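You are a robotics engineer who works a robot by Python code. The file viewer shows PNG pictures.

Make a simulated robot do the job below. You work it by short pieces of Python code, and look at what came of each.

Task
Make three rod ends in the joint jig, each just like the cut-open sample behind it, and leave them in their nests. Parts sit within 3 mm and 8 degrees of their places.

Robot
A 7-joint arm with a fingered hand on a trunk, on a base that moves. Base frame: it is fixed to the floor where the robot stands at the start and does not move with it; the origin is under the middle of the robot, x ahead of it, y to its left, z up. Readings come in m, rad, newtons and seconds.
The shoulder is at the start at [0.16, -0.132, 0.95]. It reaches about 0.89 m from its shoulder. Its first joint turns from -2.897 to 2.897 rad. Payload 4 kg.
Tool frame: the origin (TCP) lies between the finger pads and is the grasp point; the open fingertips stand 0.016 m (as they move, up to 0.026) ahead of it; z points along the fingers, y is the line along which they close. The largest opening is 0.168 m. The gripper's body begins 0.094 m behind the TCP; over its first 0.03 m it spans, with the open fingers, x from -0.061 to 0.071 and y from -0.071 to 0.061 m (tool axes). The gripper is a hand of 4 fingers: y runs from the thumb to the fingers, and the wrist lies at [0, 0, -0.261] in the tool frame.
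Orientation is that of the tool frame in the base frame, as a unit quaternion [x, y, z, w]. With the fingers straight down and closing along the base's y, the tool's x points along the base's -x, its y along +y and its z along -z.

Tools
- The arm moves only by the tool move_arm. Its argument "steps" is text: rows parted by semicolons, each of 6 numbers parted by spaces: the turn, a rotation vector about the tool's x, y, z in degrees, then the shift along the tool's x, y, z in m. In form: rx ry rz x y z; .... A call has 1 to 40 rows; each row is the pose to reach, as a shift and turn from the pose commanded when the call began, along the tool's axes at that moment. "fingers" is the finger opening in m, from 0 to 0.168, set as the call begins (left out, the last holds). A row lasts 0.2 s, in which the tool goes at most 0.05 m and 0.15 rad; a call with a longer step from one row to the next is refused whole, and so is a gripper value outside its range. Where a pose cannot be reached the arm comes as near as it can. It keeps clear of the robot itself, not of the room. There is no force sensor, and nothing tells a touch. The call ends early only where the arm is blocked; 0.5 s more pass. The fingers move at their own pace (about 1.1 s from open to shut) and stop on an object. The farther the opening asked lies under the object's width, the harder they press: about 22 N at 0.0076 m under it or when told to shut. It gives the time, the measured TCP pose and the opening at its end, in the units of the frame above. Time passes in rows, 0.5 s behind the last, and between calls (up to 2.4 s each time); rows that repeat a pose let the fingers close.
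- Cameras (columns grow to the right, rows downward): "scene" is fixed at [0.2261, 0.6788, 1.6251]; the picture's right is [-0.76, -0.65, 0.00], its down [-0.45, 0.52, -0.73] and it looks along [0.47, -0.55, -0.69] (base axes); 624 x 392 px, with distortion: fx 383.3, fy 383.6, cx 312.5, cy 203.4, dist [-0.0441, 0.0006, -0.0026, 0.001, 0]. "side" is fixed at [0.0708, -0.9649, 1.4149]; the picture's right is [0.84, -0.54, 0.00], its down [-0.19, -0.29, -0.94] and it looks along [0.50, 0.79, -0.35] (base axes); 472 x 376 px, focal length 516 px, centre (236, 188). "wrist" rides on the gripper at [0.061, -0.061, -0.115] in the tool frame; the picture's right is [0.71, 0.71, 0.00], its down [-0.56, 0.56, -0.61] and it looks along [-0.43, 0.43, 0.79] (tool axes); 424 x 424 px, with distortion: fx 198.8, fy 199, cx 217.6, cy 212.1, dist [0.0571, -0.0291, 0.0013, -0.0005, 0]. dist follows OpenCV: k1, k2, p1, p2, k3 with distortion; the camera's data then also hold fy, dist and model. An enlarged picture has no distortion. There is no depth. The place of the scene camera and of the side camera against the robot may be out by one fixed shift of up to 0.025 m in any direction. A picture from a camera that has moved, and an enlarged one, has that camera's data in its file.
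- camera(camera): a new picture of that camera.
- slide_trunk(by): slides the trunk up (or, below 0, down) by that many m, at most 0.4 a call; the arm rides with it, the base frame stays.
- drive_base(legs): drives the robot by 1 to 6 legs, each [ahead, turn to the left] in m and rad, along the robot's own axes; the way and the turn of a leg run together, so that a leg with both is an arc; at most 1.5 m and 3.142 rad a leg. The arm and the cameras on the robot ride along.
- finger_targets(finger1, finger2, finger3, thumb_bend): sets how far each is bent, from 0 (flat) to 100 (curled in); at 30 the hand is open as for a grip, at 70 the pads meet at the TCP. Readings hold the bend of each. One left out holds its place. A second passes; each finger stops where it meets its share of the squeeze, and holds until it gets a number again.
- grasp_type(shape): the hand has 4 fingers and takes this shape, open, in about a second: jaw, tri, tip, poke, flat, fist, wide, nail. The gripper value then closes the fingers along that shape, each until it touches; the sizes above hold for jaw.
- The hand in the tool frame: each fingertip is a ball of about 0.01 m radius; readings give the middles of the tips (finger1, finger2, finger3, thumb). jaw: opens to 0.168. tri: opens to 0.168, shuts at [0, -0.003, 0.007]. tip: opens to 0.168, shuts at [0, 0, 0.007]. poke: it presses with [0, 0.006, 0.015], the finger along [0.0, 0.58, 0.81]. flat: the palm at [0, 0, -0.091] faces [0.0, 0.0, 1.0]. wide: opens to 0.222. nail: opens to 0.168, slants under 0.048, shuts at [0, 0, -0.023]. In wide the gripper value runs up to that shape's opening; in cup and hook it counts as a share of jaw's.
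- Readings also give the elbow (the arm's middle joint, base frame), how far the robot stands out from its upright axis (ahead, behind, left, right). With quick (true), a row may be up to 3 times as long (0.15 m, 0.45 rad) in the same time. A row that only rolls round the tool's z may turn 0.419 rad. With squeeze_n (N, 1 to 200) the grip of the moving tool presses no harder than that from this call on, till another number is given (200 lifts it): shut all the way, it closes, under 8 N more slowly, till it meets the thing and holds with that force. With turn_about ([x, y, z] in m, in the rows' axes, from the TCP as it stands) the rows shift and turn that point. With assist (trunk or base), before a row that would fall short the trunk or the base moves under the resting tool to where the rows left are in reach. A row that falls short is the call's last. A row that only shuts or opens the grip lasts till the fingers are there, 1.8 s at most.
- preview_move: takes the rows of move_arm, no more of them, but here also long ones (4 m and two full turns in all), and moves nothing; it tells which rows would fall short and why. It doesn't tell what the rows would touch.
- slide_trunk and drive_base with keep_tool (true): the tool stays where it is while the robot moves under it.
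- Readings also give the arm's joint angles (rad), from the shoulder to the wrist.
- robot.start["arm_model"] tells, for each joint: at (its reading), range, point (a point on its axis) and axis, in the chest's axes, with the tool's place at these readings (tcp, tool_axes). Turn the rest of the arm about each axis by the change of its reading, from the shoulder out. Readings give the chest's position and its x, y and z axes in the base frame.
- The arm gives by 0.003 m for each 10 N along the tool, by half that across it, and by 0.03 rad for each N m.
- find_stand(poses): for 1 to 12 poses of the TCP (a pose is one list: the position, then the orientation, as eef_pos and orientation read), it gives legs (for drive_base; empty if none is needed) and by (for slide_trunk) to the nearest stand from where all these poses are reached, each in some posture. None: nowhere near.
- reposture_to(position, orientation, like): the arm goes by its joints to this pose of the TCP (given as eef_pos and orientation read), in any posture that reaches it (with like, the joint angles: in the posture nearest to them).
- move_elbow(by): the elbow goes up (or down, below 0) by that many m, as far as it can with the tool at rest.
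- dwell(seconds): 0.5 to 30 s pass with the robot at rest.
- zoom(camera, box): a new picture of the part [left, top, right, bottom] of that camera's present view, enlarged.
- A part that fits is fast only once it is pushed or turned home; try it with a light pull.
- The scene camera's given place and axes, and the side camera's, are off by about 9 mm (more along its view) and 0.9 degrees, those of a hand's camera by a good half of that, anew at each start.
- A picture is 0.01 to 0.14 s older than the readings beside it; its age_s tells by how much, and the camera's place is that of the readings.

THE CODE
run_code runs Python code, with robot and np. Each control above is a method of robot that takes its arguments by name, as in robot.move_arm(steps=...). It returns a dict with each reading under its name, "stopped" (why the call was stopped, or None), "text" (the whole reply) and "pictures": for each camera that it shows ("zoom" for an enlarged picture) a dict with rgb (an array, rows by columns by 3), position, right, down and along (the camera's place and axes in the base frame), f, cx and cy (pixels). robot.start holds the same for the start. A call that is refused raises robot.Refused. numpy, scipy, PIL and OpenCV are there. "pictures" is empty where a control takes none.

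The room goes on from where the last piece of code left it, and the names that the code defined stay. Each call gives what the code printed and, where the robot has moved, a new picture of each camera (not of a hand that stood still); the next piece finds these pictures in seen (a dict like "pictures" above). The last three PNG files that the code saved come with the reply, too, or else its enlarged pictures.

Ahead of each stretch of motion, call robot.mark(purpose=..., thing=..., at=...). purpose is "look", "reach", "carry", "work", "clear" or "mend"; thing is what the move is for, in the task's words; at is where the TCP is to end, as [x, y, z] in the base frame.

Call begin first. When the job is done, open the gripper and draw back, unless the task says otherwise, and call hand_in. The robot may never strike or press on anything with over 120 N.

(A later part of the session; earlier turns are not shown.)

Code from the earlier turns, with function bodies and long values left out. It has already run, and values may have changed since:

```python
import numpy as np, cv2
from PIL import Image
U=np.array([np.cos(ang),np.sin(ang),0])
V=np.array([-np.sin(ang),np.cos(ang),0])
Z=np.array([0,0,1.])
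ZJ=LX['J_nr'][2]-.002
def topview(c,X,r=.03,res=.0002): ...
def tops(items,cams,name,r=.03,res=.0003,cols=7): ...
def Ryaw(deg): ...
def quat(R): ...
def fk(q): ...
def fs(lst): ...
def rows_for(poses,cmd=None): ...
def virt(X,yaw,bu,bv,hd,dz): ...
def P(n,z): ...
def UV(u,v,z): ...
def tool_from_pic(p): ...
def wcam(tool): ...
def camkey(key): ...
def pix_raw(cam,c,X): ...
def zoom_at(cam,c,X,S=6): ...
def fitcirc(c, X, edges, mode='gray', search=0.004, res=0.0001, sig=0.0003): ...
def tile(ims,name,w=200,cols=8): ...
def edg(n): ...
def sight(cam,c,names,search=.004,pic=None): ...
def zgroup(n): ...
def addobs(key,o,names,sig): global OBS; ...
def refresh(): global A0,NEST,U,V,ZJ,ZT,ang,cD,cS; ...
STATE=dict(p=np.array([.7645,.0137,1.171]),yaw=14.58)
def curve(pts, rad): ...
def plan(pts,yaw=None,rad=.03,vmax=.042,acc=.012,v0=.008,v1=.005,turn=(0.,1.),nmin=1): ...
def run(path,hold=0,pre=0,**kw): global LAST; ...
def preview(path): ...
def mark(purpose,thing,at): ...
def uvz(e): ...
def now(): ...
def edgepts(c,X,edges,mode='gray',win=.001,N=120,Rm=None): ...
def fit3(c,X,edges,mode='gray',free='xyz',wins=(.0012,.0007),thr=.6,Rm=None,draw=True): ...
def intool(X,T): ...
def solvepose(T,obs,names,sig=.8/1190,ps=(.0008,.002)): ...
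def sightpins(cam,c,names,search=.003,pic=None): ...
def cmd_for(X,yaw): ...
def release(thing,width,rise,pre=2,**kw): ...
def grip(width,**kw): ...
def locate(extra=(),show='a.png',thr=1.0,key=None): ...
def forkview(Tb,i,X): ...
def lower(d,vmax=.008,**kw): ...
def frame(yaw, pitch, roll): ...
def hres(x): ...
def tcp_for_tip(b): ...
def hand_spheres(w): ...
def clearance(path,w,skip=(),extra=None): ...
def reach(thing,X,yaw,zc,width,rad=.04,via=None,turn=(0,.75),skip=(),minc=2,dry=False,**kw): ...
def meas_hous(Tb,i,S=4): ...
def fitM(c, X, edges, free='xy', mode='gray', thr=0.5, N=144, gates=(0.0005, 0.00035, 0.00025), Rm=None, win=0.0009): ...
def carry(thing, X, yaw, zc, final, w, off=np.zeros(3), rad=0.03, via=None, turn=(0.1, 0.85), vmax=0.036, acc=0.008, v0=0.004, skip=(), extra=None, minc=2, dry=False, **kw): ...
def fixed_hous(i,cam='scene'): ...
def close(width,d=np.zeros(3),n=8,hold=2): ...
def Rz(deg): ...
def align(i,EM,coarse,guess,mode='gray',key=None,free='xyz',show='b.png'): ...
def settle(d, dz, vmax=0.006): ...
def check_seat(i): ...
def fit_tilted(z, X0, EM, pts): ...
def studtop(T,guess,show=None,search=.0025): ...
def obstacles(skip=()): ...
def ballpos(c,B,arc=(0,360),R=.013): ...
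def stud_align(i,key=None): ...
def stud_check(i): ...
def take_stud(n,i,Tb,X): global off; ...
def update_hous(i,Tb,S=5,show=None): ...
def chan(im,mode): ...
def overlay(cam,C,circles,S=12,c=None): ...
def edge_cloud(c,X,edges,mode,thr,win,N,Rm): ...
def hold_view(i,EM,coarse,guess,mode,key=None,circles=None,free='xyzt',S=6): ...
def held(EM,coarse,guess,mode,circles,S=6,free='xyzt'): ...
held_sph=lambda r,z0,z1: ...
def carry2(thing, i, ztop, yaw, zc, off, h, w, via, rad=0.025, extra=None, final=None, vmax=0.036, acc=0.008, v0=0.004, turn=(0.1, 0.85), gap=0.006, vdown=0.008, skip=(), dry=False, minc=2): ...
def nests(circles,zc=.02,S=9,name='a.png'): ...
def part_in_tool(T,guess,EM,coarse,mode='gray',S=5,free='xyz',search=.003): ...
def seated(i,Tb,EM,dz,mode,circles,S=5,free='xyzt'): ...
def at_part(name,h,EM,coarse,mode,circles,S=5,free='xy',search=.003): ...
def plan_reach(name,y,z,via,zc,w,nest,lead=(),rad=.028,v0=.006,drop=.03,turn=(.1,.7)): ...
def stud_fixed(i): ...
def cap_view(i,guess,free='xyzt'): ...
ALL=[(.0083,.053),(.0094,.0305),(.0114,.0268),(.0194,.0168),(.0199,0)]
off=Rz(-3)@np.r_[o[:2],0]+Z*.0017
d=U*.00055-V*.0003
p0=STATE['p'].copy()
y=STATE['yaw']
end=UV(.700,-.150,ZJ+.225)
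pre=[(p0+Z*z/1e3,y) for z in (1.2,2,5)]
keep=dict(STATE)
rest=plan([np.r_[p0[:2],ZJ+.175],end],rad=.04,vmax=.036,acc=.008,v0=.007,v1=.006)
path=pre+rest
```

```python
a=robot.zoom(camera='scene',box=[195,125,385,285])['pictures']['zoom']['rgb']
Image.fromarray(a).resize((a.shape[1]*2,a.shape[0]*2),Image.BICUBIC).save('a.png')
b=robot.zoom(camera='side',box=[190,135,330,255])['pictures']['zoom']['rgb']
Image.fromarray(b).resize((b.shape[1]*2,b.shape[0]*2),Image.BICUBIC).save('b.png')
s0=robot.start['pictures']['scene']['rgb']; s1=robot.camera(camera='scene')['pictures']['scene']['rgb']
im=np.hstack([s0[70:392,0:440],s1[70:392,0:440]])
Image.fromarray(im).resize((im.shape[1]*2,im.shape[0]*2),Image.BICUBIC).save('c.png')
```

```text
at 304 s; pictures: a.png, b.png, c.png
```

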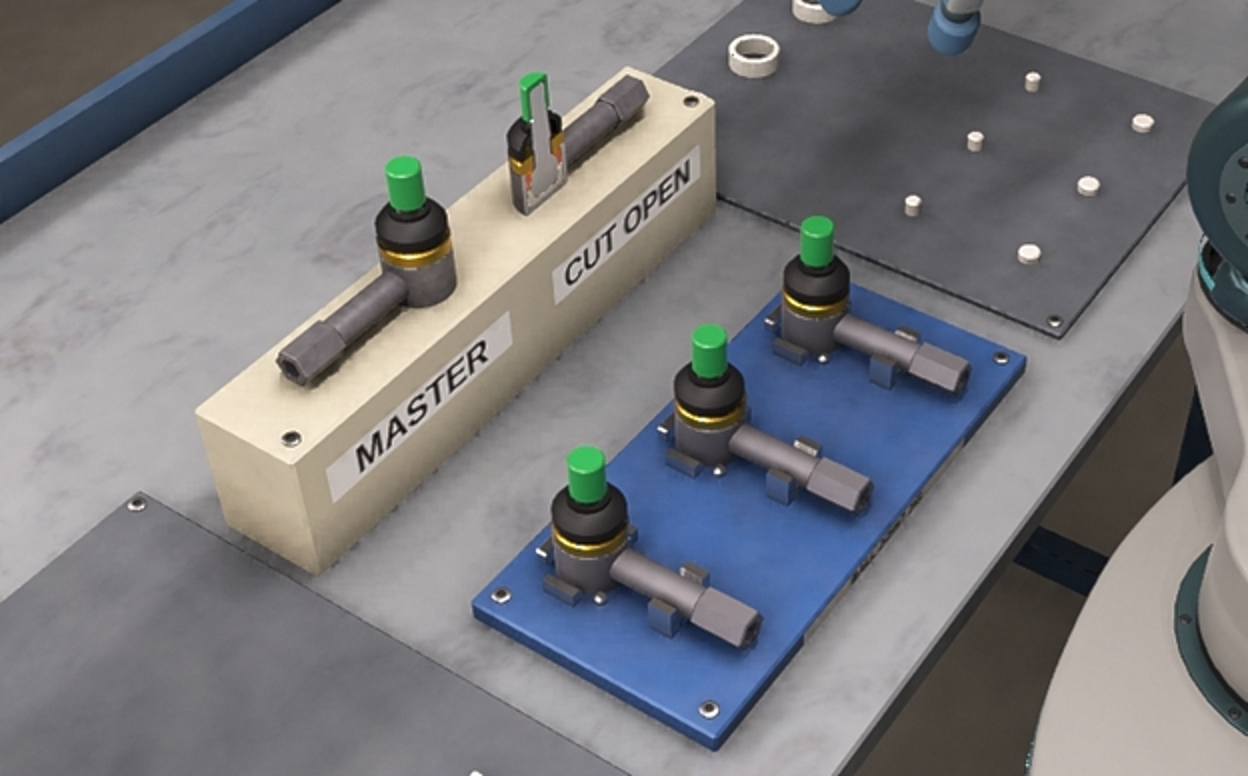

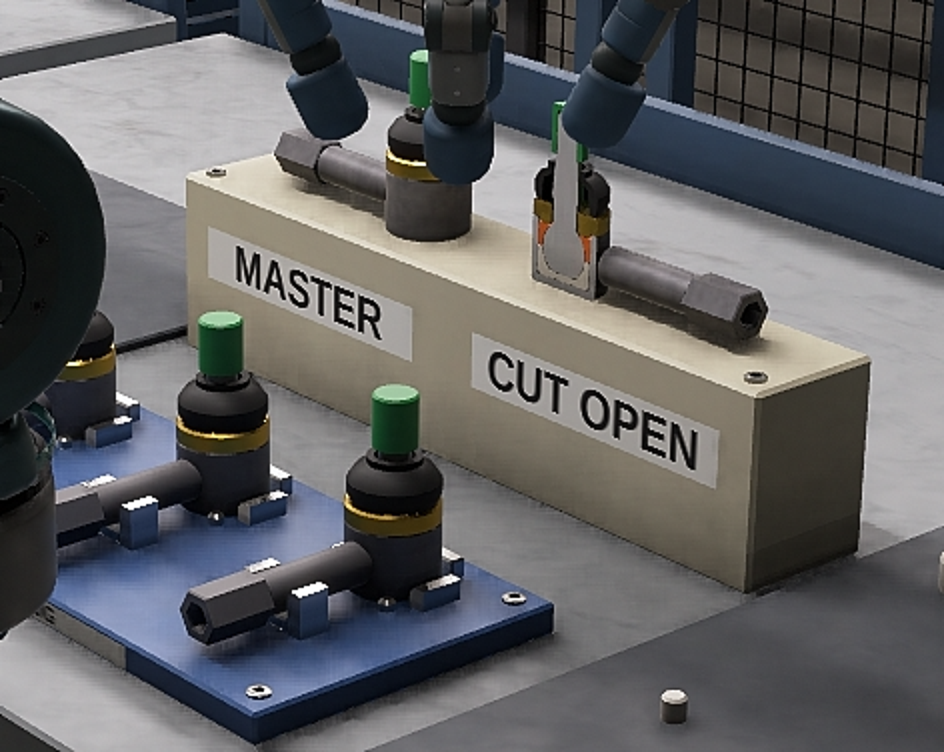

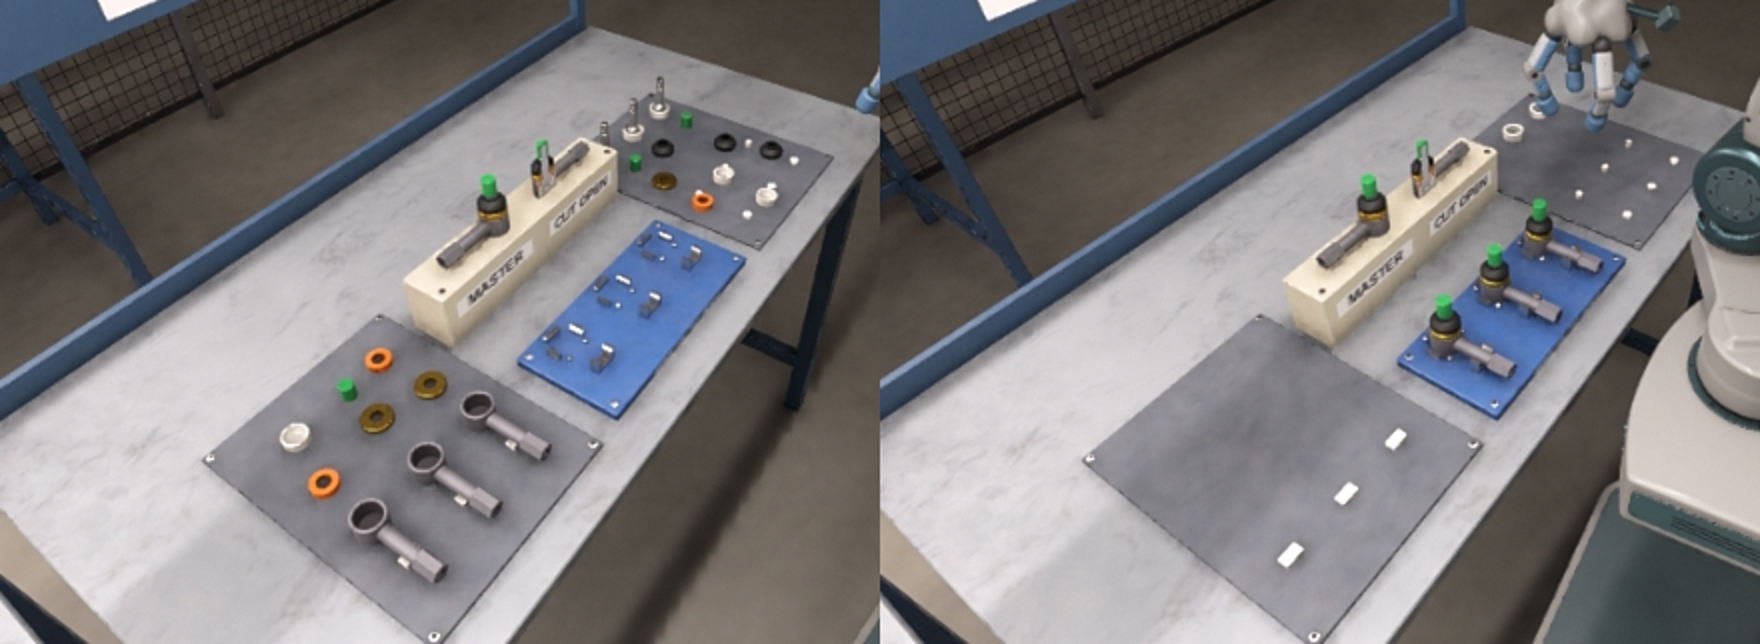

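Request:
hand_in()

```text
Handed in.
```

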